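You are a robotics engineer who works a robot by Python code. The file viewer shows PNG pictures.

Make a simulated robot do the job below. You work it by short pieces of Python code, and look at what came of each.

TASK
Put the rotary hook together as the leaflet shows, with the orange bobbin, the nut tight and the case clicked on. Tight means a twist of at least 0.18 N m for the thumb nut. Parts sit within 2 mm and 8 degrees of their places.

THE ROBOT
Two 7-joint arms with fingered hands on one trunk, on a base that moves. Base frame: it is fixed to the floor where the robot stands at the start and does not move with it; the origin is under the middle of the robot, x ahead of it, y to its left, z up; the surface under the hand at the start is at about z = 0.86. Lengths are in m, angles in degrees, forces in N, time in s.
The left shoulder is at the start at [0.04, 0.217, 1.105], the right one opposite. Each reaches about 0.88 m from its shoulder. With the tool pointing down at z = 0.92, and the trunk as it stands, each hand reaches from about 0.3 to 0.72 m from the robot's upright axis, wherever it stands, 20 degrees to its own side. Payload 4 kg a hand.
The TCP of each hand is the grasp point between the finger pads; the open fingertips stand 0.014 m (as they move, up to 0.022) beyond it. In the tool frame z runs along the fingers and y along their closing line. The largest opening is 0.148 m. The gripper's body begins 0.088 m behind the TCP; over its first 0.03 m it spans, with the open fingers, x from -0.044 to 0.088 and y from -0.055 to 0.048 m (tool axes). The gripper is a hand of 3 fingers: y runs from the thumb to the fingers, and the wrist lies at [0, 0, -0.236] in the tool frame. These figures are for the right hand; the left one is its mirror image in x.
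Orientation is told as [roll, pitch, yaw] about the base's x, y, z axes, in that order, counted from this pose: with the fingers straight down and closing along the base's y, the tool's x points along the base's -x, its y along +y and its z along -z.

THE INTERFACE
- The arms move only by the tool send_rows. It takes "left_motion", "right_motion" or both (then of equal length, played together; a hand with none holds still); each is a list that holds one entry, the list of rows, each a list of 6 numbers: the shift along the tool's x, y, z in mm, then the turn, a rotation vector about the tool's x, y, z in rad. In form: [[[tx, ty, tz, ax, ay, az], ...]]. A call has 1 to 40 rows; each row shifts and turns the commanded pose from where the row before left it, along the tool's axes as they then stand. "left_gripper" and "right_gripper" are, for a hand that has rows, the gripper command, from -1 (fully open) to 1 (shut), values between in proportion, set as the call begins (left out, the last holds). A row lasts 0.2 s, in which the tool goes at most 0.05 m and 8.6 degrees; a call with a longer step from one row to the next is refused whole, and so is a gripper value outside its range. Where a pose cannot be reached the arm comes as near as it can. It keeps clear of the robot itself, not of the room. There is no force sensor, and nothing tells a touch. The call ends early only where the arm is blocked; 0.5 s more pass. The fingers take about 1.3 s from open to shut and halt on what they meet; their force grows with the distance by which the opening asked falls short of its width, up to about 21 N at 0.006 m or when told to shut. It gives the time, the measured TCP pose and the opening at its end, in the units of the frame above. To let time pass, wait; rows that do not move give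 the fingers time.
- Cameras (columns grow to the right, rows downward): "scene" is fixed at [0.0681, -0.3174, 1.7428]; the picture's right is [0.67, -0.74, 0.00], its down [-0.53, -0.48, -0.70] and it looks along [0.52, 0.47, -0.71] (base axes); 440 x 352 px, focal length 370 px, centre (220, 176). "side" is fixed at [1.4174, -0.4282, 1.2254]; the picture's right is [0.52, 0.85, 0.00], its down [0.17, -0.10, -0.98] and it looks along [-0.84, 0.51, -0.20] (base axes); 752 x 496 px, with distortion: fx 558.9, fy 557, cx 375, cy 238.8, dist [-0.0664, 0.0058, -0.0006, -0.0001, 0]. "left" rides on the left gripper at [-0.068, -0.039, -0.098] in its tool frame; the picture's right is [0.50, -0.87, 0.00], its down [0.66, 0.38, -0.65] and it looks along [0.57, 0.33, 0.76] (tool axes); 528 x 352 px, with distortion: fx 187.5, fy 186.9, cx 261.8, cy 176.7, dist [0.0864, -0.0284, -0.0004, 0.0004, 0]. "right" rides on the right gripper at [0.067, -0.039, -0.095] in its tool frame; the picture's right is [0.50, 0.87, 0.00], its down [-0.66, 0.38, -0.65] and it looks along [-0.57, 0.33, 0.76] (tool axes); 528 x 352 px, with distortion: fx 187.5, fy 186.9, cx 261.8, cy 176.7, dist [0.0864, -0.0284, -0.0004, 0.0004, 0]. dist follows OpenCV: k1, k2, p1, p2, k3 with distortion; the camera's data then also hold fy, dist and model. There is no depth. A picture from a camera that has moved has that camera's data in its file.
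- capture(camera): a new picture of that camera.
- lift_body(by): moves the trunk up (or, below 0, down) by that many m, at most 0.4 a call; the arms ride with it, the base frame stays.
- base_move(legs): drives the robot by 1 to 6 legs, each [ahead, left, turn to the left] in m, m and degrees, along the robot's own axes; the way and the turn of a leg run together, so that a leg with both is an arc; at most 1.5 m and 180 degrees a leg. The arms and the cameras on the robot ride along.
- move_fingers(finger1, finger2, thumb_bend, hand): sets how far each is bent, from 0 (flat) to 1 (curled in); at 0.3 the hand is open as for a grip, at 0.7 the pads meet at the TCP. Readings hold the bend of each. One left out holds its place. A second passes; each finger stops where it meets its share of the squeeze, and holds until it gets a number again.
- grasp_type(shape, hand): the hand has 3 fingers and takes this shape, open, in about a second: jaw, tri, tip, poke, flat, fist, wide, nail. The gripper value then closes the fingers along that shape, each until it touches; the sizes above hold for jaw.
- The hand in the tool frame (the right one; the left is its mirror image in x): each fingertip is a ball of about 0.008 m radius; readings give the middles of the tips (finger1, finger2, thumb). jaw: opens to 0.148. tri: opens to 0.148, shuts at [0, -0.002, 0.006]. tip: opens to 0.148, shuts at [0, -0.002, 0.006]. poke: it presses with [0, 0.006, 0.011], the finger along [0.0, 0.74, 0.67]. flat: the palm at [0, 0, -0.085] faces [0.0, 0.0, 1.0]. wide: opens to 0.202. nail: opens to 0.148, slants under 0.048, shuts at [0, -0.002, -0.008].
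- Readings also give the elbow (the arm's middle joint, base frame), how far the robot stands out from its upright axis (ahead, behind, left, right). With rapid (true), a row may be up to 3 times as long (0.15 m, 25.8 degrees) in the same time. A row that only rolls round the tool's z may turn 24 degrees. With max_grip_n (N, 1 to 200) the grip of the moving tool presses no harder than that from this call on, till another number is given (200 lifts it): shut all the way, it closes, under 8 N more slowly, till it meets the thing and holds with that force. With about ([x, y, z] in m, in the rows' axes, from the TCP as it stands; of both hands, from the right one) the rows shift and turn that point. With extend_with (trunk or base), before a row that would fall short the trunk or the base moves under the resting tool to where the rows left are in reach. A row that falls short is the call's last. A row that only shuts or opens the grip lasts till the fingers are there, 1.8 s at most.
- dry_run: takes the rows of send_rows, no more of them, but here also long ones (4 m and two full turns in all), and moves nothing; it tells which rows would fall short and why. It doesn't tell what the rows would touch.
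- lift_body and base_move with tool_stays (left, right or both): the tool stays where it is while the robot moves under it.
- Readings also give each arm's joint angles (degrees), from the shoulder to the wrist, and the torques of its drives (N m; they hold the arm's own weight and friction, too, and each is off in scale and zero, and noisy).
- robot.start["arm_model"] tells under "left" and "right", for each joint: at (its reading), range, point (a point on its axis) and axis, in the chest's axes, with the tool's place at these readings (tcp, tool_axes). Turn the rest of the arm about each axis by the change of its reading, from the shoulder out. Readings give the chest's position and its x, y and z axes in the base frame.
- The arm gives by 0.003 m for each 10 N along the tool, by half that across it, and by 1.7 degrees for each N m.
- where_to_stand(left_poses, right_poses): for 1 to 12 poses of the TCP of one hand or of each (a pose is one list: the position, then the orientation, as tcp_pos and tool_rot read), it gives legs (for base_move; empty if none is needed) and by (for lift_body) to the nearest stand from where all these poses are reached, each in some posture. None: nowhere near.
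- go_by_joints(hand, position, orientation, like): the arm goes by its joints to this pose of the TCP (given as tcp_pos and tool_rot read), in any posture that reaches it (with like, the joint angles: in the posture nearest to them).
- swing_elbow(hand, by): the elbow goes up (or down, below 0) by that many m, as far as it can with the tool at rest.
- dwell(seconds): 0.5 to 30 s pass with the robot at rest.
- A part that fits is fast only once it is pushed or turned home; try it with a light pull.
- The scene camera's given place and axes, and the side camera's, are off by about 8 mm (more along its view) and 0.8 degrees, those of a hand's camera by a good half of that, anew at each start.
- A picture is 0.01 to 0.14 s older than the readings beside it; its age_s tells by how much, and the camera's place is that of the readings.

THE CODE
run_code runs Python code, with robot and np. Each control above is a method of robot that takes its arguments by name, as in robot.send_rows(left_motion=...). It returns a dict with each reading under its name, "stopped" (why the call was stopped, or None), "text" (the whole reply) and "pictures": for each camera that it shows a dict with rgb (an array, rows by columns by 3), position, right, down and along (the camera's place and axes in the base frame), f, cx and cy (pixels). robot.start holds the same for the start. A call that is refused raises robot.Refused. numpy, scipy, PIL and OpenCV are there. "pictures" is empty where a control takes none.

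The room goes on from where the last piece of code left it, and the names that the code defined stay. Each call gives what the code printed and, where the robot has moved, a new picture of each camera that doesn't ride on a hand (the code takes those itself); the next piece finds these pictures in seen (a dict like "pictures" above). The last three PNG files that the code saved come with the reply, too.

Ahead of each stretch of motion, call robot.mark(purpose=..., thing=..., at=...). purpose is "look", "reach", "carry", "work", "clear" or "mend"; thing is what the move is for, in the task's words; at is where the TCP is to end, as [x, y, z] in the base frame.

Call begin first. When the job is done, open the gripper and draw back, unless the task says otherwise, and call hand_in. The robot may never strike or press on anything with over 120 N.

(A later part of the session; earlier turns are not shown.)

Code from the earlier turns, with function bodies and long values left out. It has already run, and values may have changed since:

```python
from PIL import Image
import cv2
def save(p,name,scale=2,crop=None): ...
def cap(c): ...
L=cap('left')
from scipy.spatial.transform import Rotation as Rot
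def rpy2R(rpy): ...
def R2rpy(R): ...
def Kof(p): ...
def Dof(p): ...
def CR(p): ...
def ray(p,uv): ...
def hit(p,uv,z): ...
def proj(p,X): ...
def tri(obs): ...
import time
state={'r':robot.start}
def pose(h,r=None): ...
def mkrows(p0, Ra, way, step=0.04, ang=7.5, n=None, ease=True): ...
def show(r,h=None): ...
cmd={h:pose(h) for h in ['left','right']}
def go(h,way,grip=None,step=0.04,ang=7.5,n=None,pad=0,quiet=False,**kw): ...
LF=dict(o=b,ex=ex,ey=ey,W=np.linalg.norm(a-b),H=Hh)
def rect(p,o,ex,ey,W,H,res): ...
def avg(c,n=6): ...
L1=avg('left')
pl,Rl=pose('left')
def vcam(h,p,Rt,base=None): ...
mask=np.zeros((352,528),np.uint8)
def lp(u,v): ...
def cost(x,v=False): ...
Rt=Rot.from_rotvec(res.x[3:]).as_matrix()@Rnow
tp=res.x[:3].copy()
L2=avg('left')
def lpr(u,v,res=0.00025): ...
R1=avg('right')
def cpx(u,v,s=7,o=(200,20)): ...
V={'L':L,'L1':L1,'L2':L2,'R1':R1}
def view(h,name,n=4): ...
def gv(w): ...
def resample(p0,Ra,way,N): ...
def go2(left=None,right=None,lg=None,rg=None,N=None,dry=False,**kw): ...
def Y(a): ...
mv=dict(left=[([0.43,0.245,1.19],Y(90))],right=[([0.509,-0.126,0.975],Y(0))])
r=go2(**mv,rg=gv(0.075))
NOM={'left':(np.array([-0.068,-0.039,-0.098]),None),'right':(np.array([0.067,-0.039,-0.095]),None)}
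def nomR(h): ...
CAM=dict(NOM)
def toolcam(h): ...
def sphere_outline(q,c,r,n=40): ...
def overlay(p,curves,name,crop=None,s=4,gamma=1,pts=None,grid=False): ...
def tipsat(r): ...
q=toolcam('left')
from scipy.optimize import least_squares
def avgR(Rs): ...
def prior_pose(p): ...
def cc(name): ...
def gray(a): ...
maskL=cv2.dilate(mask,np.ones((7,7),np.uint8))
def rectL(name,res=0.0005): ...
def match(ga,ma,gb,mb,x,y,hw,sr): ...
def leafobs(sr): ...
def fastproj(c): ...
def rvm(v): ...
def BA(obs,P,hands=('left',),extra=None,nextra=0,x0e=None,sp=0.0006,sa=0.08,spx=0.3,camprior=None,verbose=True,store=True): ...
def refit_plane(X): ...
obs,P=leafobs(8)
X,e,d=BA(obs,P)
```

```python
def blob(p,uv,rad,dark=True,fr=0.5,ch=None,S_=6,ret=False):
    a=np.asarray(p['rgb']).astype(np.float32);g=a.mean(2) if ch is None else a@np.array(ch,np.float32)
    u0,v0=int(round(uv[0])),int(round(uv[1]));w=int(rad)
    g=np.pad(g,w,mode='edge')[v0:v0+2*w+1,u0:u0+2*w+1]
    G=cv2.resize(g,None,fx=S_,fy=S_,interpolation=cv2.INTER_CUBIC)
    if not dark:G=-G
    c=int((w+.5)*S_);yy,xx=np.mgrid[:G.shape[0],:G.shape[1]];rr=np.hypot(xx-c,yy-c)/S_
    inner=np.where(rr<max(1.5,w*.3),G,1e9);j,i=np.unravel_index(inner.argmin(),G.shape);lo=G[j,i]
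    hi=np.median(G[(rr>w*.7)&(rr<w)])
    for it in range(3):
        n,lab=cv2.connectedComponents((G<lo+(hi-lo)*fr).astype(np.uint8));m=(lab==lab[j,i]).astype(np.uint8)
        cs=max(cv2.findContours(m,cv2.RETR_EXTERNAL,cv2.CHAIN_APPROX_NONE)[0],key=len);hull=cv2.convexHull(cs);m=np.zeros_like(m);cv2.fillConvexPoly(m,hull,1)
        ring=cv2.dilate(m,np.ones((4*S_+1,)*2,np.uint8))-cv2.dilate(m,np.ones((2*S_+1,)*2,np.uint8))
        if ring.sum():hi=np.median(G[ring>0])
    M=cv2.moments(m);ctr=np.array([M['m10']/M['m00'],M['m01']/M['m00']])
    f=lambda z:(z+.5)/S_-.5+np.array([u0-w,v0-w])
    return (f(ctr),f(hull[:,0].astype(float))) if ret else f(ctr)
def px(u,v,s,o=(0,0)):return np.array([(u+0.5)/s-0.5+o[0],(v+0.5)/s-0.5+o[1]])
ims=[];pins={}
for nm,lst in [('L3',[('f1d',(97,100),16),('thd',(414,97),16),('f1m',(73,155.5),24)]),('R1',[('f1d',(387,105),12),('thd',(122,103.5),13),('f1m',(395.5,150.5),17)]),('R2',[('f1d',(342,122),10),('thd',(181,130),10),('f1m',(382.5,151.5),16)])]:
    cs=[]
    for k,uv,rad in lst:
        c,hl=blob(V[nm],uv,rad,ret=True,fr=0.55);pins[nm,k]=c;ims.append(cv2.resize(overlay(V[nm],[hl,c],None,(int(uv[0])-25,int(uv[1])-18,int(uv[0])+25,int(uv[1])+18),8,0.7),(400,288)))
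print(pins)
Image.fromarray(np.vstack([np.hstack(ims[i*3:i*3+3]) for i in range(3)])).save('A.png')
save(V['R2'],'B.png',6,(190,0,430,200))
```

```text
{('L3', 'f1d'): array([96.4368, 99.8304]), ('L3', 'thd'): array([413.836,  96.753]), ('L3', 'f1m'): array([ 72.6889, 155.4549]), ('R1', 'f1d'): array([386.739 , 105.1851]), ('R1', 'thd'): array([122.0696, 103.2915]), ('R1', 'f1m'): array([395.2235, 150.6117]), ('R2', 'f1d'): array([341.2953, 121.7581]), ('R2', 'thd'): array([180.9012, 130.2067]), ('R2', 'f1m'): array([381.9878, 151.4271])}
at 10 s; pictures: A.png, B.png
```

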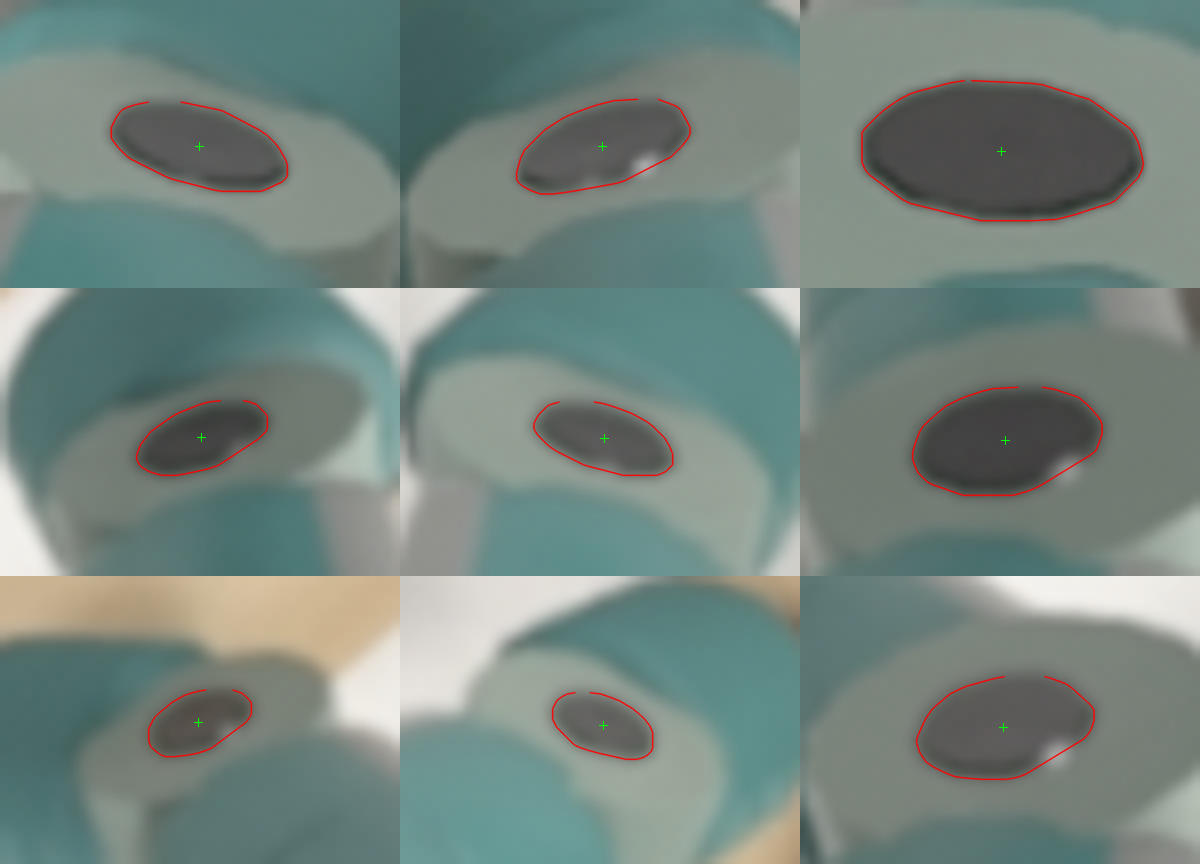

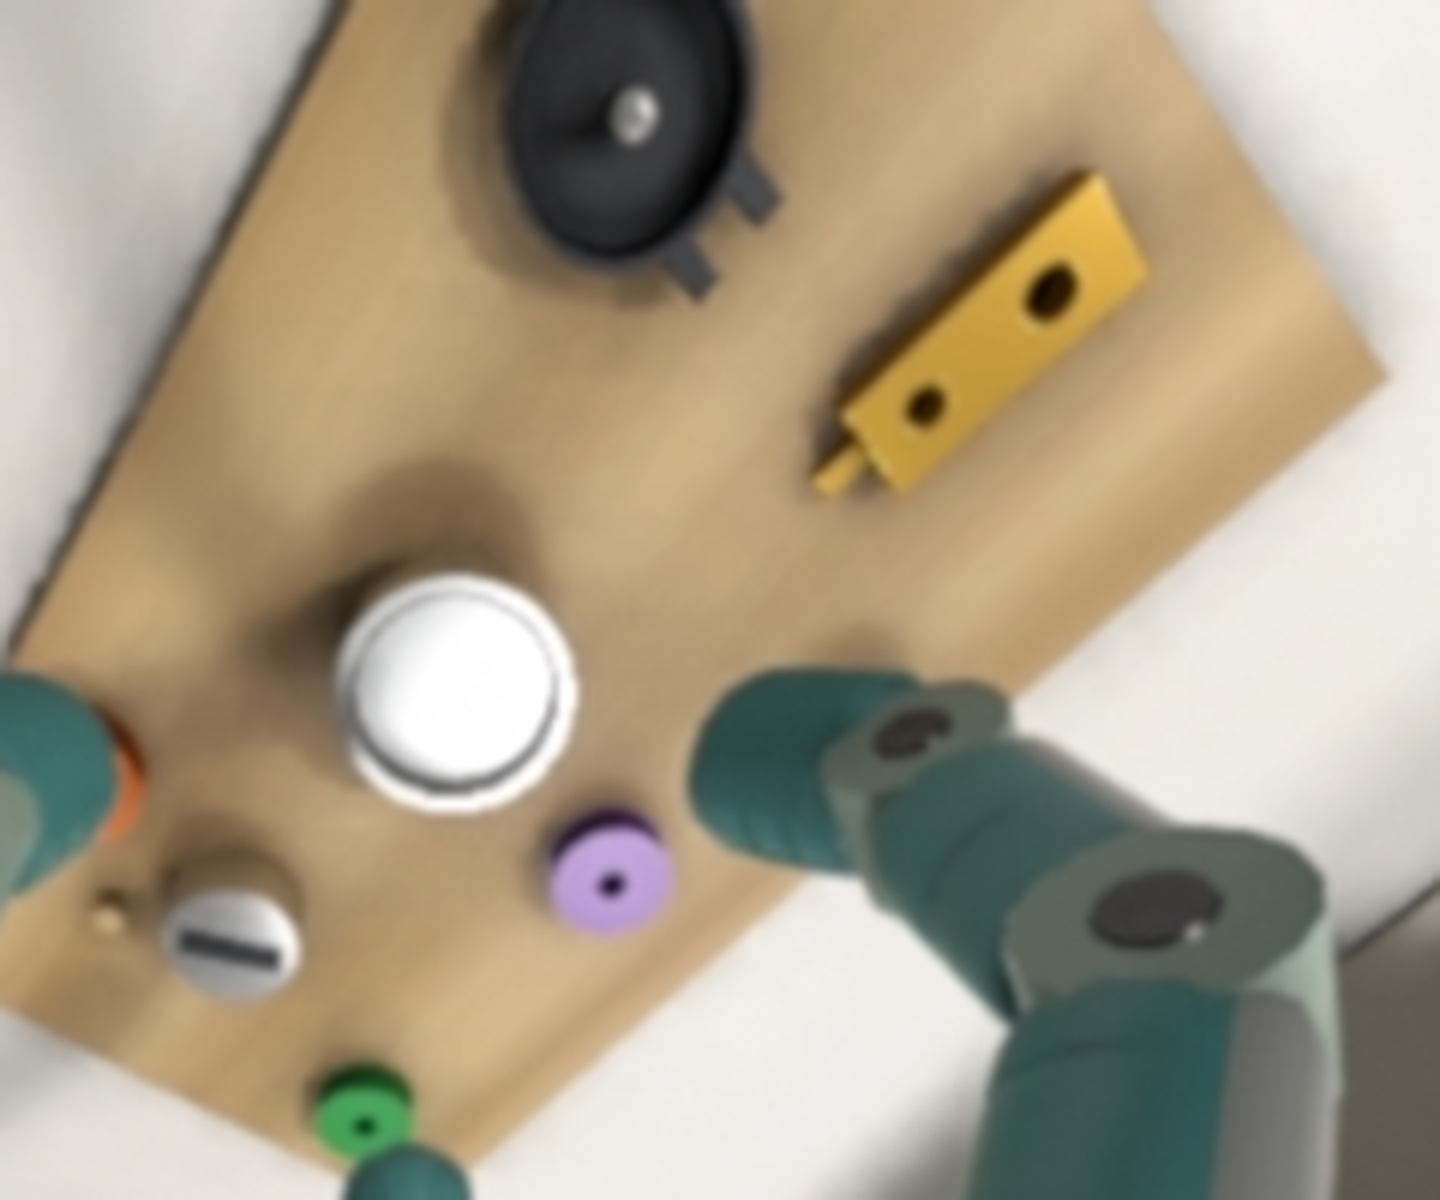

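```python
leaf_obs=[o for i,o in enumerate(obs)];ksel=list(P)[::2];leaf_obs=[o for o in obs if o[1] in ksel];leafP={k:X[k] for k in ksel}
TO=[]
def addblob(v,k,uv,rad,dark=True,lst=None,**kw):
    c=blob(V[v],uv,rad,dark,**kw);(TO if lst is None else lst).append((v,k,c));return c
for k,uv,rad,dk in [('fh1',(909,394),4,1),('fh2',(995,315),5,1),('purple',(677,765),4,1),('green',(464,984),4,1),('orange',(261,682),4,1),('nut',(875,655),3,1),('bpin',(705,208),6,0),('latch',(371,817),7,1)]:
    print(k,addblob('R1',k,cpx(*uv),rad,dk)-cpx(*uv))
for k,uv,rad,dk in [('fh1',(926,406),6,1),('fh2',(1051,292),8,1),('purple',(611,885),6,1),('green',(364,1126),4,1),('bpin',(634,115),9,0),('latch',(228,950),10,1)]:
    u=px(*uv,6,(190,0));print(k,addblob('R2',k,u,rad,dk)-u)
TO+=[('R1','c1',cpx(1247,370)),('R2','c1',px(1391,375,6,(190,0)))]
TO=[o for o in TO if o[1] not in('orange','nut')]
PINS=[('left','f1d',pins['L3','f1d']),('left','thd',pins['L3','thd']),('left','f1m',pins['L3','f1m']),('right','f1d',pins['R1','f1d']),('right','thd',pins['R1','thd']),('right','f1m',pins['R1','f1m'])]
# finger2 centre line (column at a row), measured below
def midcol(p,row,c0=259,w=20):
    a=np.asarray(p['rgb'])[row-1:row+2,c0-w:c0+w+1].astype(float).mean(0);g=(a[:,1]-a[:,0])/(a.sum(1)+30)
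    t=(g.max()+np.median(np.r_[g[:3],g[-3:]]))/2;xs=np.linspace(0,2*w,400);gi=np.interp(xs,np.arange(2*w+1),g);ii=np.where(gi>t)[0]
    return c0-w+(xs[ii[0]]+xs[ii[-1]])/2,xs[ii[-1]]-xs[ii[0]]
for n,rows_ in [('R1',[225,230,245,252]),('R2',[200,210,232,245]),('L1',[232,238,255,265,295,310])]:
    print(n,[np.round(midcol(V[n],r_),1) for r_ in rows_])
```

```text
fh1 [ 0.0223 -0.0192]
fh2 [-0.0692  0.0298]
purple [-0.0563  0.0438]
green [ 0.081 -0.073]
orange [-0.2078 -0.0663]
nut [0.0965 0.0997]
bpin [-0.0121  0.089 ]
latch [-0.6467 -1.2042]
fh1 [-0.0886  0.0332]
fh2 [-0.0161  0.1262]
purple [0.1133 0.0005]
green [0.086  0.0709]
bpin [1.0202 0.1382]
latch [-0.8109 -0.1983]
R1 [array([257.9,  17. ]), array([258. ,  18.2]), array([257.9,  16.6]), array([257.8,  17.6])]
R2 [array([257.5,  19.5]), array([257.5,  19.8]), array([257.7,  17.4]), array([257.7,  18.2])]
L1 [array([258.7,  22. ]), array([259.1,  21.2]), array([258.7,  19.2]), array([258.7,  22.6]), array([258.4,  29.2]), array([257.5,  32.2])]
at 10 s; pictures: none, as the robot has not moved
```

```python
TO=[o for o in TO if o[1]!='latch' and not(o[0]=='R2' and o[1]=='bpin')]+[('R2','bpin',px(634,115,6,(190,0)))]
def fdir(h,f):
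    s=1 if h=='right' else -1
    rad={'f1':np.array([s*.8660,.5,0]),'th':np.array([0,-1.,0]),'f2':np.array([-s*.8660,.5,0])}[f]
    camd=np.array([s*.866,-.5,0]);lat=np.cross([0,0,1],rad);lat*=np.sign(lat@camd+1e-9)
    return rad,lat
MID=[('right',(257.9,227)),('right',(257.6,205)),('right',(257.8,250)),('left',(258.8,235)),('left',(258.7,260)),('left',(258.3,297))]
def extra(C,T,Xd,e):
    # e: f1d r,z ; thd r,z ; w ; f1m r,z,w   (mm)
    out=[]
    for h,k,uv in PINS:
        rad,lat=fdir(h,k[:2]);r_,z_,w_={'f1d':(e[0],e[1],e[4]),'thd':(e[2],e[3],e[4]),'f1m':(e[5],e[6],e[7])}[k]
        Xp=(rad*r_+lat*w_+np.array([0,0,z_]))*1e-3
        out+=list((fastproj(((Xp-C[h][0])@C[h][1])[None])[0]-uv)/0.5)
    for h,uv in MID:
        d_=C[h][1]@MIDR[uv];rad,lat=fdir(h,'f2');o=C[h][0]
        s_=(0.06-o@rad)/(d_@rad);out.append(((o+s_*d_)@lat)/0.0005)
    out+=[(e[0]-e[2])/1.5,(e[1]-e[3])/1.5,(e[4]-9.5)/1.5,(e[7]-11)/2]
    return np.array(out)
I3=dict(L1,position=np.zeros(3),right=[1,0,0],down=[0,1,0],along=[0,0,1])
MIDR={uv:ray(I3,uv) for h,uv in MID}
def initP(ob):
    P={}
    for k in dict.fromkeys(o[1] for o in ob):
        oo=[(cc(o[0]),o[2]) for o in ob if o[1]==k]
        if len(oo)>1:P[k]=tri(oo)[0]
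    return P
E0=np.array([78,-15,78,-15,9.5,70,-45,11.])
def fullBA(**kw):
    global E0
    Pt=initP(TO);ob=[o for o in TO if o[1] in Pt]
    Xd,e,d=BA(leaf_obs+ob,{**leafP,**Pt},hands=('left','right'),extra=extra,nextra=8,x0e=E0,**kw);E0=e
    print('extra res',extra(CAM,None,None,e).round(1))
    for k in Pt:print(k,Xd[k])
    return Xd
XD=fullBA()
```

```text
left cam [ 5.17 -0.63  1.25  0.15  0.07  0.36] sd [0.69 0.49 0.93 0.12 0.09 0.15]
right cam [  4.14  -0.15 -14.78  -0.37   0.25  -0.41] sd [0.85 0.8  0.99 0.3  0.29 0.19]
L 12 rms 0.04 max 0.10 dpos [-0.2 -0.2 -0.1] drot [-0.03  0.01 -0.01] fit-cmd [-0.1  1.  -0.5]
L1 24 rms 0.05 max 0.13 dpos [ 0.2 -0.   0.2] drot [-0.01  0.02  0.03] fit-cmd [ 0.   0.9 -0. ]
L2 18 rms 0.06 max 0.16 dpos [0.  0.4 0.1] drot [ 0.01 -0.01 -0.02] fit-cmd [-1.2  0.5  0.5]
L3 29 rms 0.05 max 0.12 dpos [-0.  -0.2 -0.3] drot [ 0.01 -0.    0.01] fit-cmd [-1.   0.9  0.7]
R1 6 rms 0.02 max 0.04 dpos [-0.1  0.1  0. ] drot [0.01 0.01 0.  ] fit-cmd [0.4 0.1 0.6]
R2 6 rms 0.01 max 0.02 dpos [ 0.1 -0.1 -0. ] drot [-0. -0.  0.] fit-cmd [-0.3 -0.9  0.4]
extra [ 76.85 -18.59  77.42 -18.57   9.97  65.81 -49.33  10.31] [1.2  2.24 1.22 2.44 1.27 1.   1.64 1.43]
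extra res [ 0.1 -0.3 -0.3  0.1 -0.1  0.1  0.1  0.3 -0.3 -0.  -0.1 -0.1 -0.   1.  -0.2  0.2 -0.1 -0.  -0.4 -0.   0.3 -0.3]
fh1 [ 0.4332 -0.0783  0.8827]
fh2 [ 0.4139 -0.0714  0.8781]
purple [ 0.5293 -0.0658  0.8759]
green [ 0.6189 -0.0783  0.877 ]
bpin [ 0.4291 -0.1394  0.8917]
c1 [ 0.3944 -0.0115  0.87  ]
at 10 s; pictures: none, as the robot has not moved
```

```python
from scipy.ndimage import map_coordinates,gaussian_filter
def circ(c,r,a0=0,a1=360,n=60):
    t=np.radians(np.linspace(a0,a1,n));return np.array(c)+r*np.c_[np.cos(t),np.sin(t),0*t]
def edgepts(q,c,r,sign,a0=0,a1=360,n=48,w=2.5,ch=None,minamp=4):
    # sign +1: brighter inside
    a=np.asarray(q['rgb']).astype(float);g=a.mean(2) if ch is None else a@np.array(ch,float)
    A=proj(q,circ(c,r,a0,a1,n));Tn=proj(q,circ(c,r,a0+1,a1+1,n))-A;N=np.c_[Tn[:,1],-Tn[:,0]];N/=np.linalg.norm(N,axis=1)[:,None]
    N*=np.sign(((A-proj(q,c))*N).sum(1))[:,None];s=np.arange(-w-.5,w+.51,0.1);out=[]
    for a_,n_ in zip(A,N):
        pts=a_+s[:,None]*n_
        if pts.min()<1 or pts[:,0].max()>g.shape[1]-2 or pts[:,1].max()>g.shape[0]-2:continue
        pr=map_coordinates(g,[pts[:,1],pts[:,0]],order=3,mode='nearest');dd=(pr[:-10]-pr[10:]);dd=dd*sign if sign else abs(dd)
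        i=dd.argmax()
        if 0<i<len(dd)-1 and dd[i]>minamp:out.append(pts[i+5])
    return np.array(out).reshape(-1,2)
def rays(q,uv):
    n=cv2.undistortPointsIter(np.asarray(uv,float).reshape(-1,1,2),Kof(q),Dof(q),None,None,(3,100,1e-9))[:,0]
    return np.c_[n,np.ones(len(n))]@CR(q).T
def fitcirc(qs,c,r,sign,fixz=False,fixr=False,arcs=None,ws=(3,2,1.5),**kw):
    x=np.r_[c,r].astype(float)
    for w in ws:
        E=[np.vstack([edgepts(q,x[:3],x[3],sign,a0,a1,max(6,int((a1-a0)/7)),w,**kw) for a0,a1 in (arcs or [(0,353)])]) for q in qs];Ds=[rays(q,e) for q,e in zip(qs,E)]
        def f(y):
            out=[]
            for q,d in zip(qs,Ds):
                o=np.array(q['position']);Pp=o+d*((y[2]-o[2])/d[:,2])[:,None]
                out.append((np.linalg.norm(Pp[:,:2]-y[:2],axis=1)-y[3])/np.linalg.norm(o-y[:3])*187)
            return np.concatenate(out+[[(y[2]-c[2])*1e5*fixz,(y[3]-r)*1e5*fixr]])
        s=least_squares(f,x,loss='soft_l1',f_scale=0.2,x_scale=1e-3);x=s.x
    return x,np.sqrt(np.median(s.fun**2)),E
q1,q2=cc('R1'),cc('R2')
c0=tri([(q1,cpx(563,608)),(q2,px(456,692,6,(190,0)))])[0];print(c0)
x,rms,E=fitcirc([q1,q2],c0,0.021,1,ch=[0,0,1]);print(x,rms)
def around(q,c,w=40,h=None):
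    u=proj(q,c)[0];h=h or w;return (int(u[0]-w),int(u[1]-h),int(u[0])+w,int(u[1])+h)
Image.fromarray(np.hstack([overlay(q,[proj(q,circ(x[:3],x[3]))],None,around(q,x[:3],35),9) for q in (q1,q2)])).save('A.png')
for z in (.885,.89,.895):
    print(z,[fitcirc([q],np.r_[hit(q,proj(q,x[:3])[0],z)],0.021,1,fixz=True,ch=[0,0,1])[0] for q in (q1,q2)])
save(avg('side'),'D.png',10,(220,305,330,380))
```

```text
[ 0.5087 -0.1173  0.8794]
[ 0.5093 -0.1176  0.8827  0.0224] 0.08596987477594462
0.885 [array([ 0.5086, -0.1181,  0.885 ,  0.0224]), array([ 0.5085, -0.1181,  0.885 ,  0.0221])]
0.89 [array([ 0.5072, -0.1195,  0.89  ,  0.022 ]), array([ 0.5067, -0.1193,  0.89  ,  0.0216])]
0.895 [array([ 0.5059, -0.1209,  0.895 ,  0.0216]), array([ 0.5049, -0.1205,  0.895 ,  0.021 ])]
at 10 s; pictures: A.png, D.png
```

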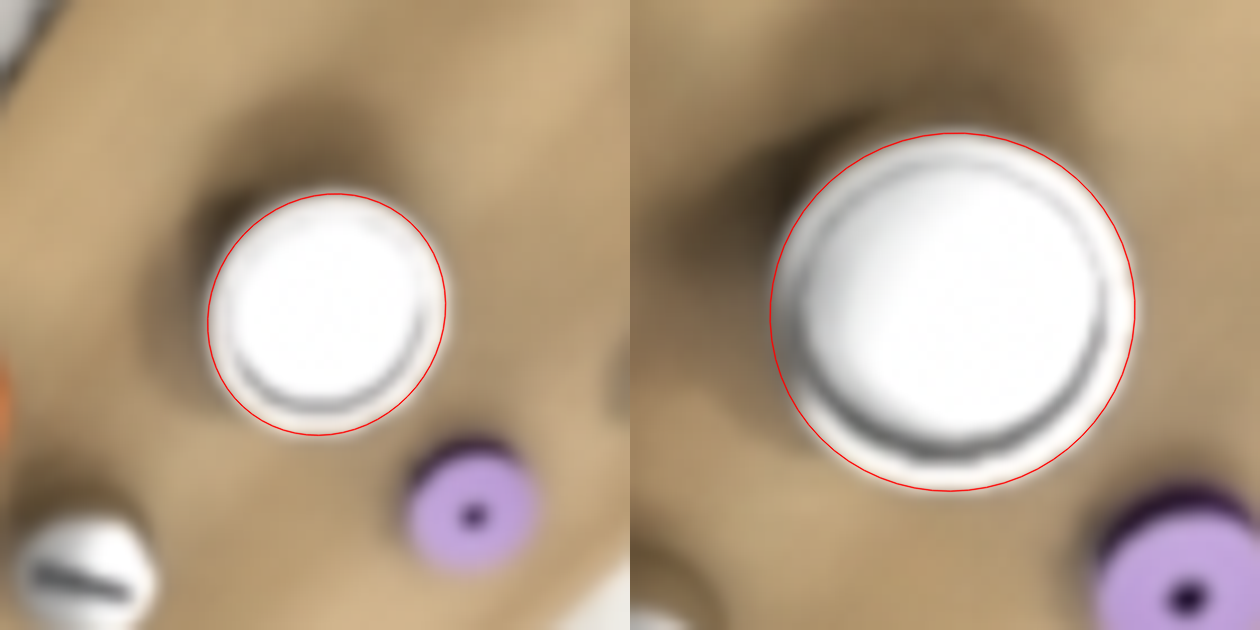

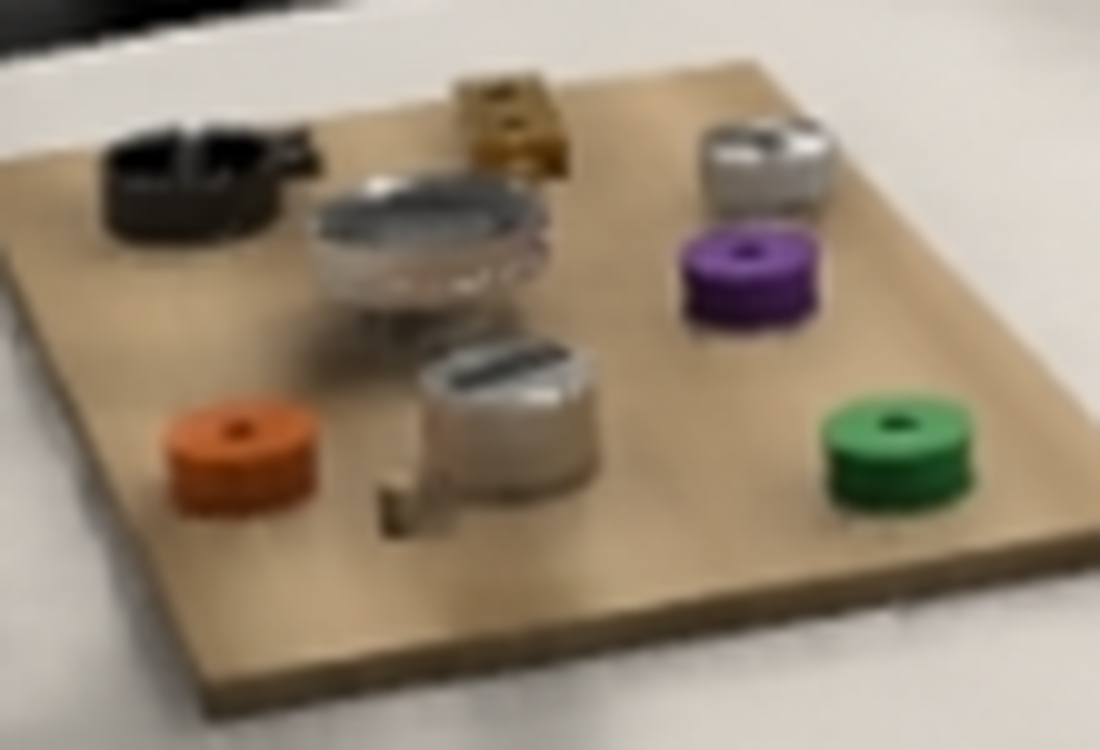

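```python
def pin3(h,f,uv,w=0.00997):
    q=toolcam(h);d=ray(q,uv);o=q['position'];rad,lat=fdir(h,f);s=(w-o@lat)/(d@lat);X=o+s*d;return np.array([X@rad,X[2]])*1e3
print(pin3('right','f1',pins['R2','f1d']),pin3('right','th',pins['R2','thd']),pin3('right','f1',pins['R2','f1m']))
robot.mark(purpose='reach',thing='hook',at=[0.5075,-0.119,0.889])
r=go('right',[([0.5075,-0.119,0.92],Y(0))],grip=gv(0.062),step=0.025)
print(r['right_fingertips'])
view('right','R3');q3=cc('R3')
overlay(q3,[proj(q3,circ([0.5075,-0.119,0.888],0.0215))],'A.png',(130,0,420,260),4)
save(avg('side'),'D.png',8,(210,270,340,380))
```

```text
[ 57.4569 -14.4207] [ 51.2568 -18.3388] [ 62.4954 -46.8841]
right [0.5074, -0.1214, 0.9187] [0.0, 0.1, 0.0] w 0.0604 j [93.9, 29.0, -85.9, 97.2, -125.4, 117.4, 119.1] el [0.3701, -0.3684, 1.1285]
t 10.8 stopped None base [0.001, -0.0034, 0.1] chest [0.0056, 0.0007, 1.1044]
[[0.0332, 0.0194, 0.0063], [-0.0327, 0.0182, 0.0063], [-0.0003, -0.0399, 0.0064]]
R3 cam in tool [ 0.0682 -0.0394 -0.0982] tcp-cmd [-0.0001 -0.0024 -0.0013]
at 11 s; pictures: scene, side, A.png, D.png
```

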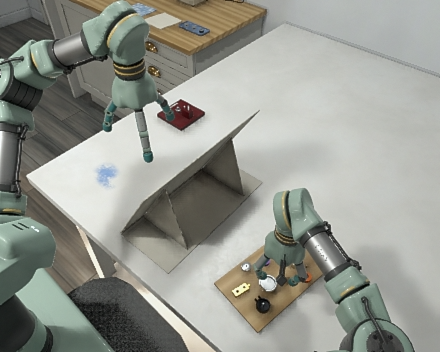

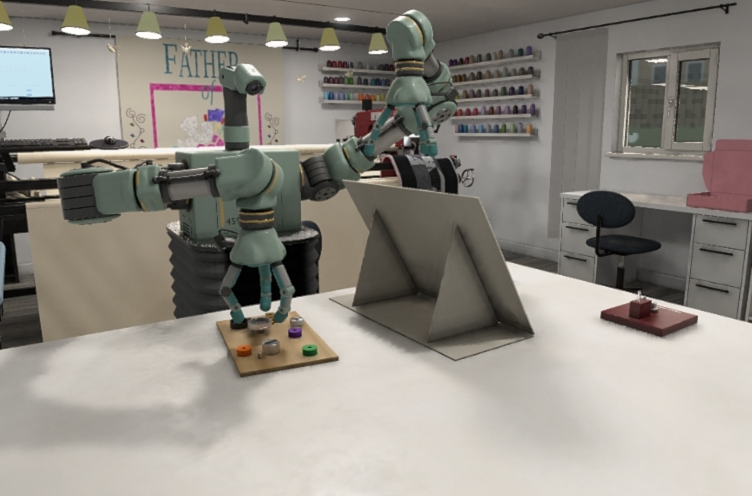

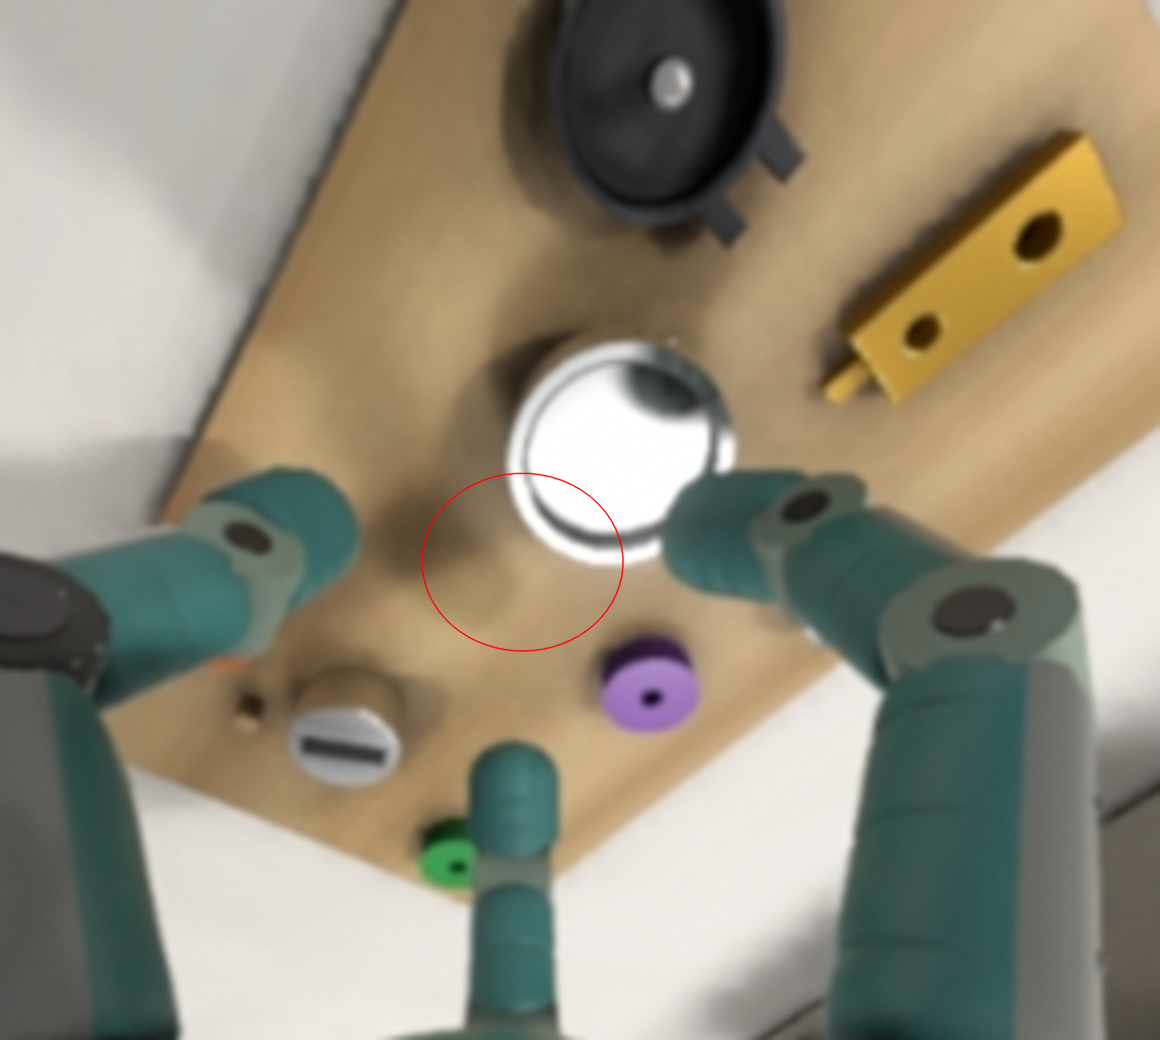

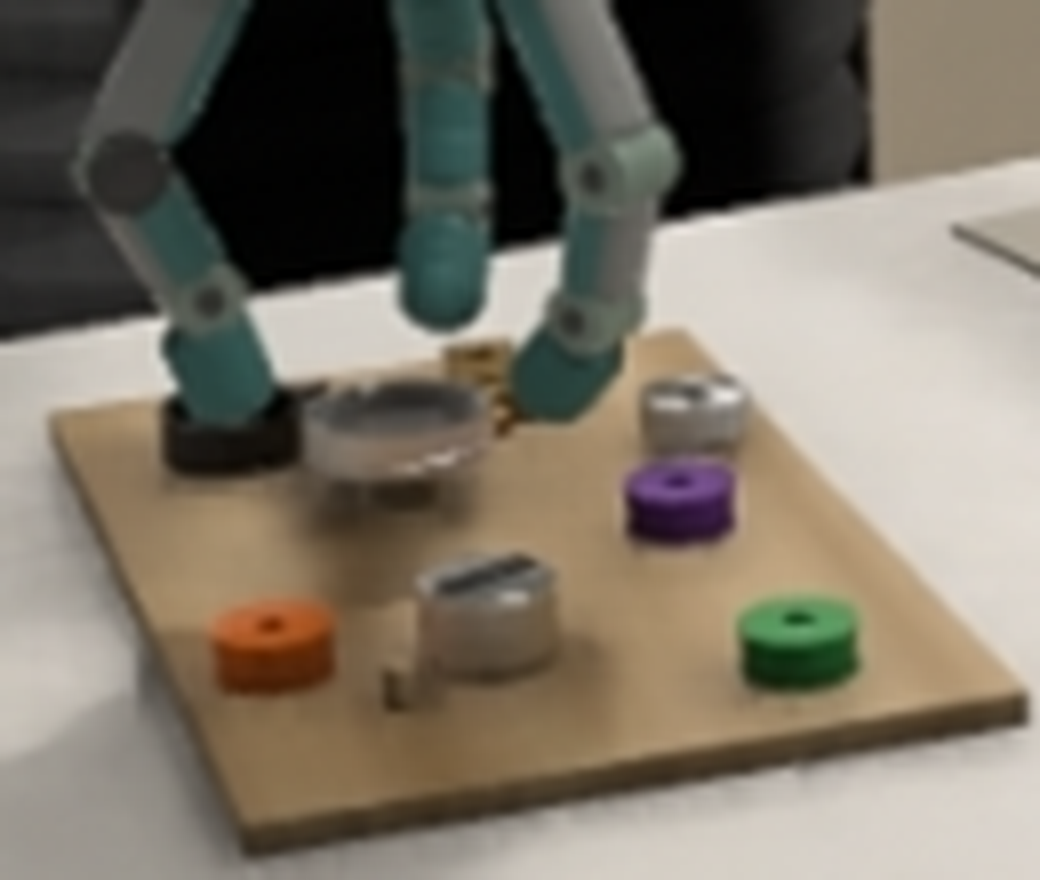

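```python
for k,uv,rad,dk in [('fh1',(922,331),9,1),('fh2',(1038,236),11,1),('purple',(652,698),6,1),('green',(457,867),4,1),('bpin',(671,82),11,0)]:
    u=px(*uv,4,(130,0));print(k,addblob('R3',k,u,rad,dk)-u)
XD=fullBA()
time.sleep(1)
n_=avg('right');print(np.abs(n_['rgb'].astype(int)-V['R3']['rgb']).max(),np.abs(n_['rgb'].astype(int)-V['R3']['rgb']).mean())
q3=cc('R3');q3['rgb']=n_['rgb']
for z in (.885,.888,.891):
    x,rms,E=fitcirc([q3],hit(q3,px(620,452,4,(130,0)),z),0.0215,1,fixz=True,ch=[0,0,1]);print(x,rms)
overlay(q3,[proj(q3,circ(x[:3],x[3]))],'A.png',(230,60,340,160),9)
```

```text
fh1 [0.0725 0.3114]
fh2 [0.0472 0.1707]
purple [-0.161  -0.0119]
green [ 0.1417 -0.0148]
bpin [1.4927 0.787 ]
left cam [ 5.17 -0.63  1.25  0.15  0.07  0.36] sd [0.69 0.49 0.93 0.12 0.09 0.15]
right cam [  4.18  -0.05 -14.78  -0.33   0.23  -0.39] sd [0.8  0.7  0.98 0.24 0.23 0.19]
L 12 rms 0.04 max 0.10 dpos [-0.2 -0.2 -0.1] drot [-0.03  0.01 -0.01] fit-cmd [-0.1  1.  -0.5]
L1 24 rms 0.05 max 0.13 dpos [ 0.2 -0.   0.2] drot [-0.01  0.02  0.03] fit-cmd [ 0.   0.9 -0. ]
L2 18 rms 0.06 max 0.16 dpos [0.  0.4 0.1] drot [ 0.01 -0.01 -0.02] fit-cmd [-1.2  0.5  0.5]
L3 29 rms 0.05 max 0.12 dpos [-0.  -0.1 -0.3] drot [ 0.01 -0.    0.01] fit-cmd [-1.   0.9  0.7]
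R1 6 rms 0.05 max 0.08 dpos [-0.2  0.1  0. ] drot [ 0.01  0.02 -0.  ] fit-cmd [0.4 0.1 0.7]
R2 6 rms 0.07 max 0.14 dpos [ 0.3 -0.2 -0.1] drot [-0.01 -0.02 -0.  ] fit-cmd [-0.1 -1.   0.3]
R3 5 rms 0.05 max 0.08 dpos [-0.2  0.1  0.1] drot [0.01 0.01 0.  ] fit-cmd [-0.9 -2.6  0.3]
extra [ 76.84 -18.62  77.4  -18.61   9.99  65.84 -49.29  10.26] [1.2  2.23 1.22 2.43 1.27 0.99 1.63 1.41]
extra res [ 0.1 -0.3 -0.3  0.1 -0.1  0.1  0.1  0.3 -0.3 -0.1 -0.1 -0.1 -0.   1.  -0.2  0.2 -0.1 -0.  -0.4 -0.   0.3 -0.4]
fh1 [ 0.4335 -0.075   0.8743]
fh2 [ 0.4137 -0.0697  0.8738]
purple [ 0.5286 -0.067   0.878 ]
green [ 0.6177 -0.0792  0.8787]
bpin [ 0.4292 -0.1391  0.8896]
c1 [ 0.3942 -0.0102  0.8677]
12 6.2264710313360885
[ 0.4788 -0.1132  0.885   0.0222] 0.09577073286385271
[ 0.4779 -0.1142  0.888   0.0217] 0.08772035569399168
[ 0.477  -0.1152  0.891   0.0213] 0.08892104697749813
at 11 s; pictures: A.png
```

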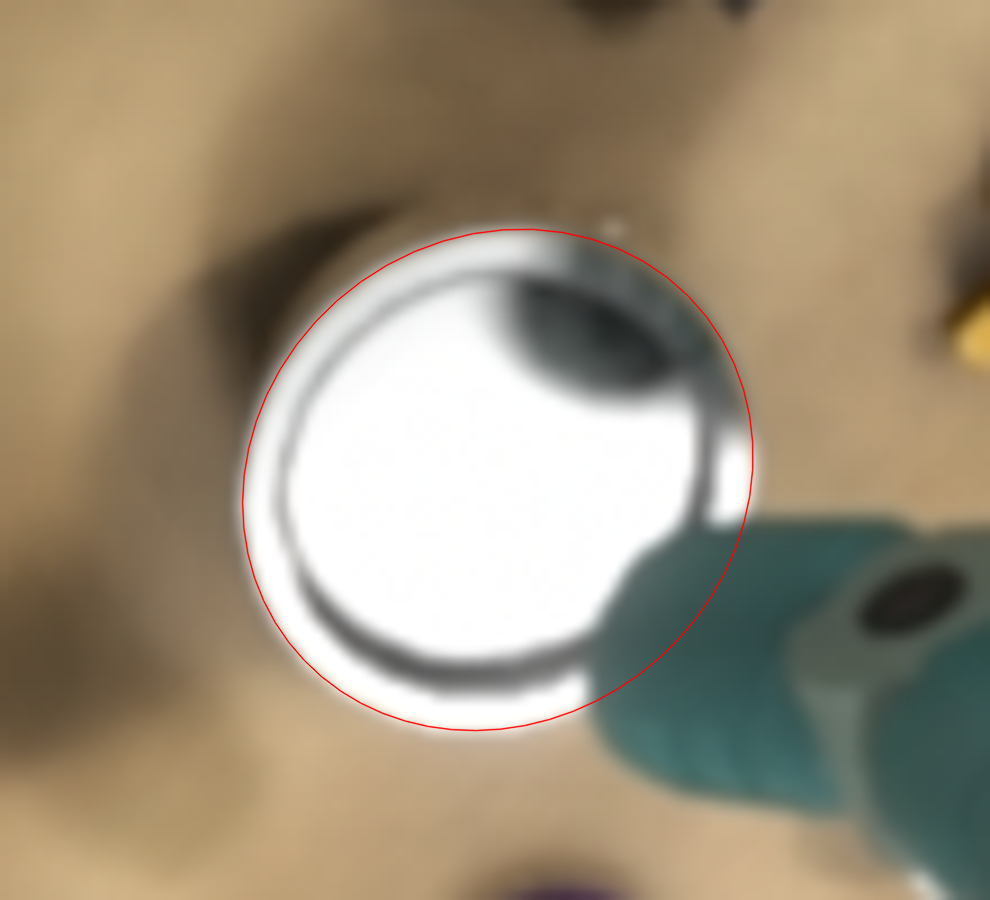

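```python
robot.mark(purpose='reach',thing='hook',at=[0.4775,-0.1147,0.89])
r=go('right',[([0.4782,-0.1128,0.912],Y(0))],step=0.015)
view('right','R4');q=cc('R4')
x,rms,E=fitcirc([q],np.array([0.4775,-0.1147,0.889]),0.0215,1,fixz=True,ch=[0,0,1]);print(x,rms,prior_pose(V['R4'])[0])
overlay(q,[proj(q,circ(x[:3],x[3]))],'A.png',(130,0,420,260),4)
save(avg('side'),'D.png',8,(210,270,340,380))
```

```text
right [0.4774, -0.1144, 0.9133] [0.0, 0.1, 0.0] w 0.0613 j [92.3, 30.0, -84.8, 104.4, -126.3, 117.6, 125.1] el [0.3741, -0.3726, 1.1226]
t 11.9 stopped None base [0.001, -0.0034, 0.1] chest [0.0055, 0.0008, 1.1044]
R4 cam in tool [ 0.0671 -0.0389 -0.0944] tcp-cmd [-0.0008 -0.0016  0.0013]
[ 0.4781 -0.114   0.889   0.0217] 0.07478543047476868 [ 0.4774 -0.1144  0.913 ]
at 12 s; pictures: scene, side, A.png, D.png
```

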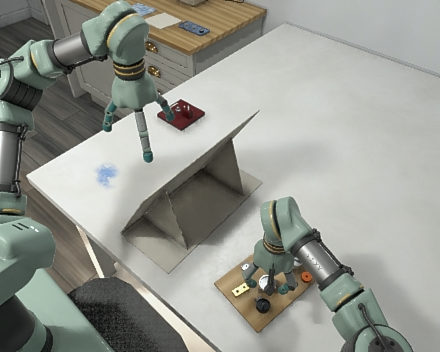

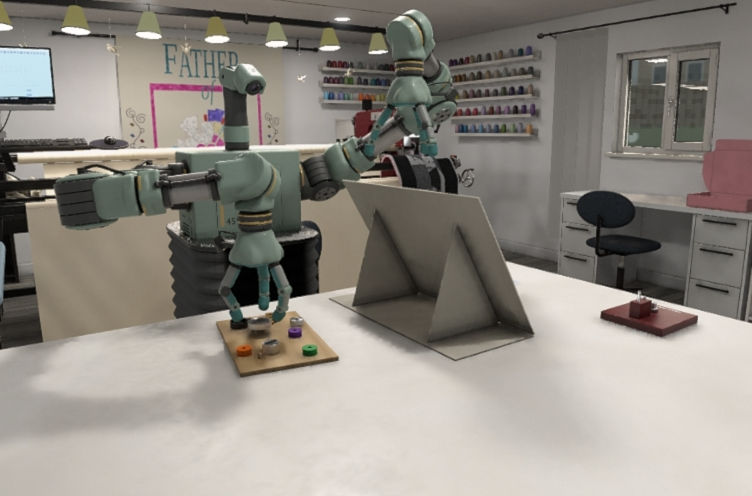

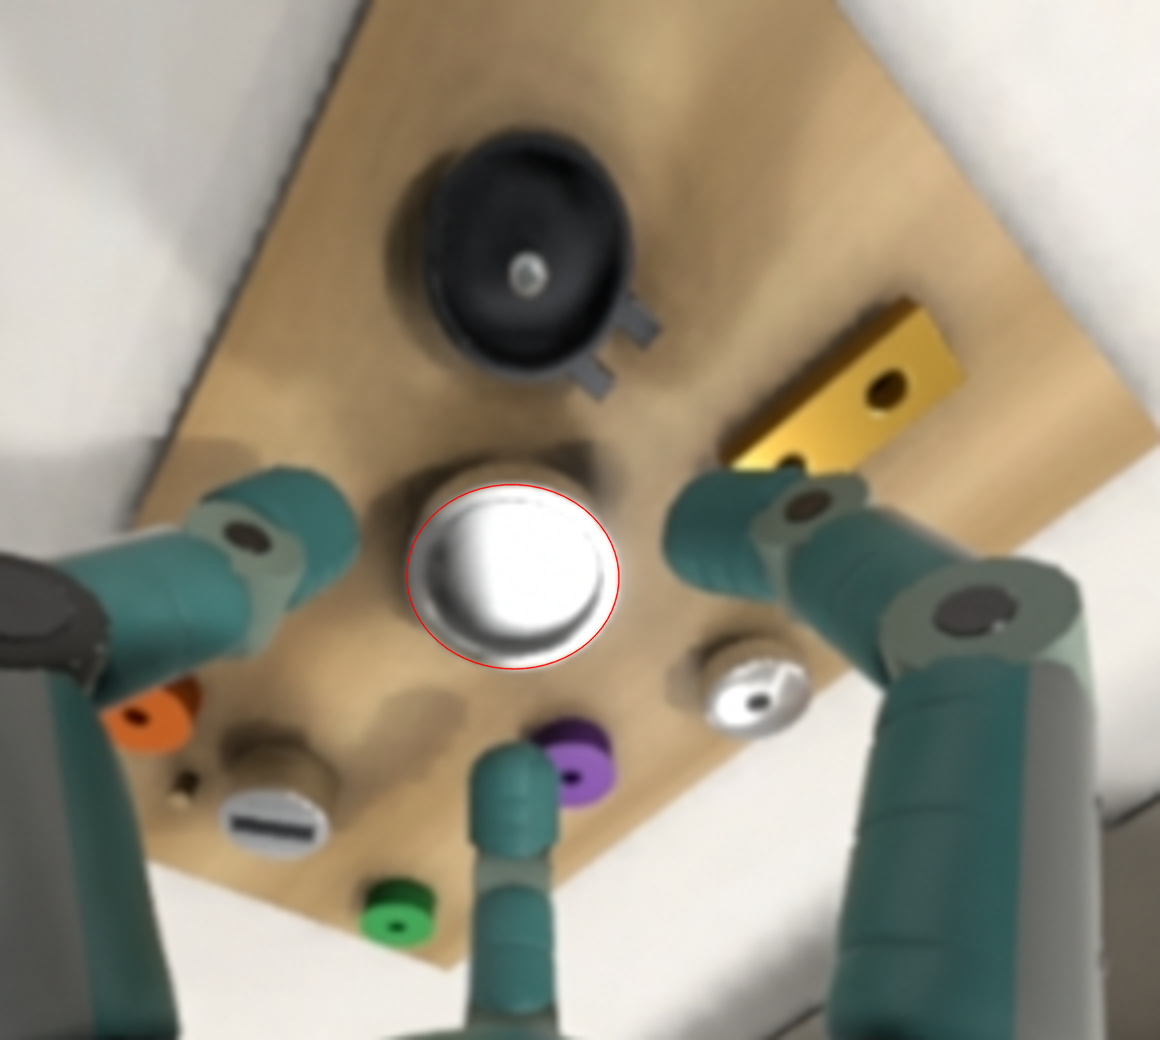

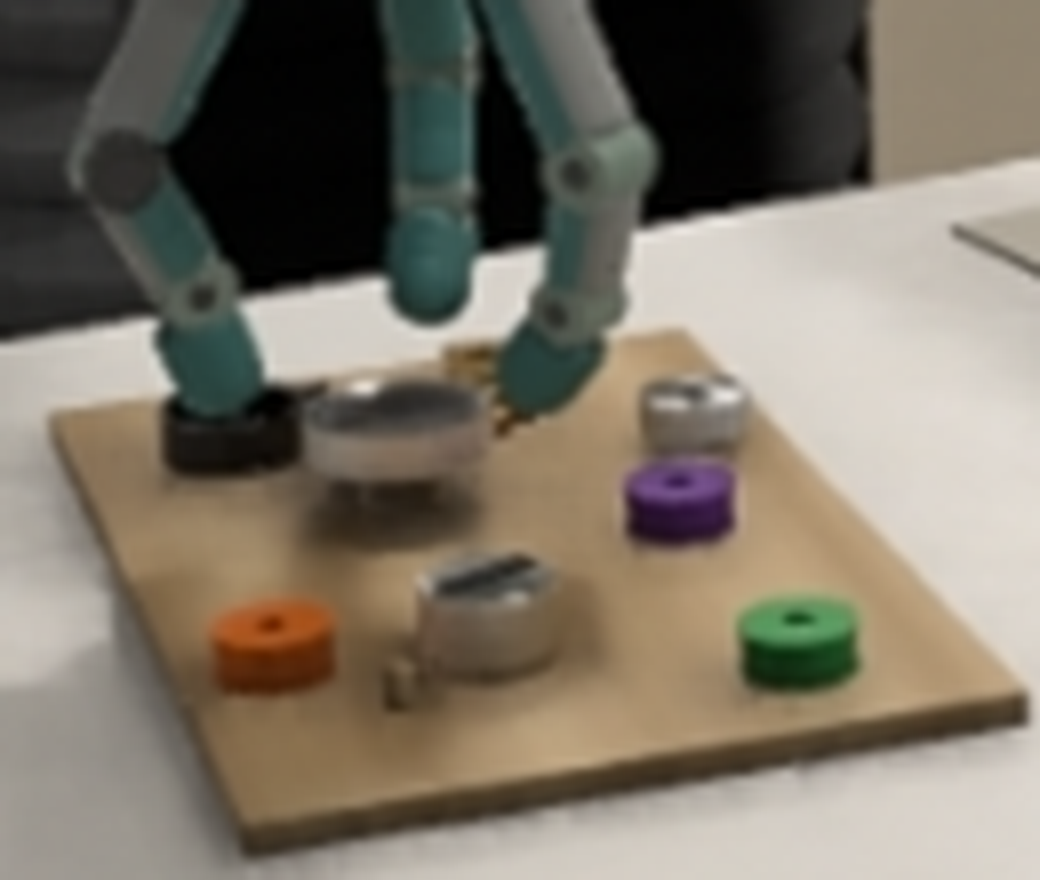

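```python
for k,uv,rad,dk in [('fh2',(886,388),10,1),('purple',(571,778),4,1),('green',(397,927),4,1)]:
    u=px(*uv,4,(130,0));print(k,addblob('R4',k,u,rad,dk)-u)
TO=[o for o in TO if o[1]!='bpin']
TO+=[('R4','orange',blob(V['R4'],px(136,717,4,(130,0)),5)),('R1','orange',blob(V['R1'],cpx(261,682),4)),('R4','nut',blob(V['R4'],px(758,702,4,(130,0)),5)),('R1','nut',blob(V['R1'],cpx(875,655),3)),('R4','c1',px(1161,436,4,(130,0)))]
TO+=[('R2','forkA',px(771,213,6,(190,0))),('R2','forkB',px(709,291,6,(190,0))),('R3','forkA',px(795,169,4,(130,0))),('R3','forkB',px(737,238,4,(130,0))),('R4','forkA',px(655,337,4,(130,0))),('R4','forkB',px(608,391,4,(130,0)))]
TO+=[('R2','latch',px(228,950,6,(190,0))),('R3','latch',px(342,750,4,(130,0))),('R4','latch',px(272,828,4,(130,0)))]
TO+=[('R2','bpin',px(634,115,6,(190,0))),('R3','bpin',px(671,82,4,(130,0))),('R4','bpin',px(528,274,4,(130,0)))]
XD=fullBA()
qs=[cc('R3'),cc('R4')]
x,rms,E=fitcirc(qs,np.array([0.4775,-0.1147,0.889]),0.0215,1,ch=[0,0,1]);print('hook',x,rms)
qs=[cc('R2'),cc('R3'),cc('R4')]
xb,rms,E=fitcirc(qs,np.array([0.429,-0.139,0.882]),0.017,-1,ch=[1,0,0]);print('basket',xb,rms)
overlay(qs[2],[proj(qs[2],circ(xb[:3],xb[3])),proj(qs[2],circ(x[:3],x[3]))],'A.png',(210,20,320,180),7,0.6)
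```

```text
fh2 [0.1691 0.4885]
purple [-0.2522 -0.1481]
green [-0.1173 -0.0876]
left cam [ 5.15 -0.62  1.26  0.15  0.08  0.36] sd [0.69 0.49 0.93 0.12 0.09 0.15]
right cam [  4.31  -0.02 -14.74  -0.34   0.16  -0.37] sd [0.79 0.67 0.98 0.22 0.21 0.18]
L 12 rms 0.04 max 0.10 dpos [-0.2 -0.2 -0.1] drot [-0.03  0.01 -0.01] fit-cmd [-0.1  1.  -0.5]
L1 24 rms 0.05 max 0.13 dpos [ 0.2 -0.   0.2] drot [-0.01  0.02  0.03] fit-cmd [ 0.   0.9 -0. ]
L2 18 rms 0.06 max 0.16 dpos [0.  0.4 0.1] drot [ 0.01 -0.02 -0.02] fit-cmd [-1.2  0.5  0.5]
L3 29 rms 0.05 max 0.12 dpos [-0.  -0.2 -0.3] drot [ 0.01 -0.    0.01] fit-cmd [-1.   0.9  0.7]
R1 7 rms 0.04 max 0.07 dpos [-0.2  0.1 -0. ] drot [0.01 0.02 0.01] fit-cmd [0.4 0.1 0.6]
R2 9 rms 0.15 max 0.32 dpos [ 0.5 -0.2 -0.1] drot [-0.02 -0.04  0.01] fit-cmd [ 0.  -1.1  0.3]
R3 8 rms 0.08 max 0.15 dpos [0.  0.3 0.1] drot [ 0.   -0.   -0.03] fit-cmd [-0.6 -2.4  0.4]
R4 10 rms 0.07 max 0.22 dpos [-0.4 -0.2 -0. ] drot [0.01 0.02 0.01] fit-cmd [-1.1 -1.8  1. ]
extra [ 76.83 -18.66  77.39 -18.61  10.01  65.9  -49.21  10.18] [1.2  2.23 1.22 2.43 1.27 0.98 1.62 1.4 ]
extra res [ 0.1 -0.2 -0.3  0.1 -0.1  0.   0.1  0.2 -0.3 -0.1 -0.1 -0.1  0.   1.1 -0.2  0.2 -0.   0.  -0.4 -0.   0.3 -0.4]
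fh1 [ 0.4338 -0.0759  0.8764]
fh2 [ 0.4141 -0.0698  0.8745]
purple [ 0.5285 -0.0674  0.8791]
green [ 0.6178 -0.0793  0.8792]
c1 [ 0.3943 -0.0088  0.8651]
orange [ 0.5634 -0.1733  0.8795]
nut [ 0.4797 -0.0443  0.8834]
forkA [ 0.4275 -0.1139  0.8772]
forkB [ 0.4391 -0.1158  0.8774]
latch [ 0.5791 -0.1323  0.887 ]
bpin [ 0.4294 -0.1388  0.884 ]
hook [ 0.4779 -0.1141  0.8887  0.0217] 0.09462983900502575
basket [ 0.4286 -0.1401  0.8805  0.0168] 0.24866164753793263
at 12 s; pictures: A.png
```

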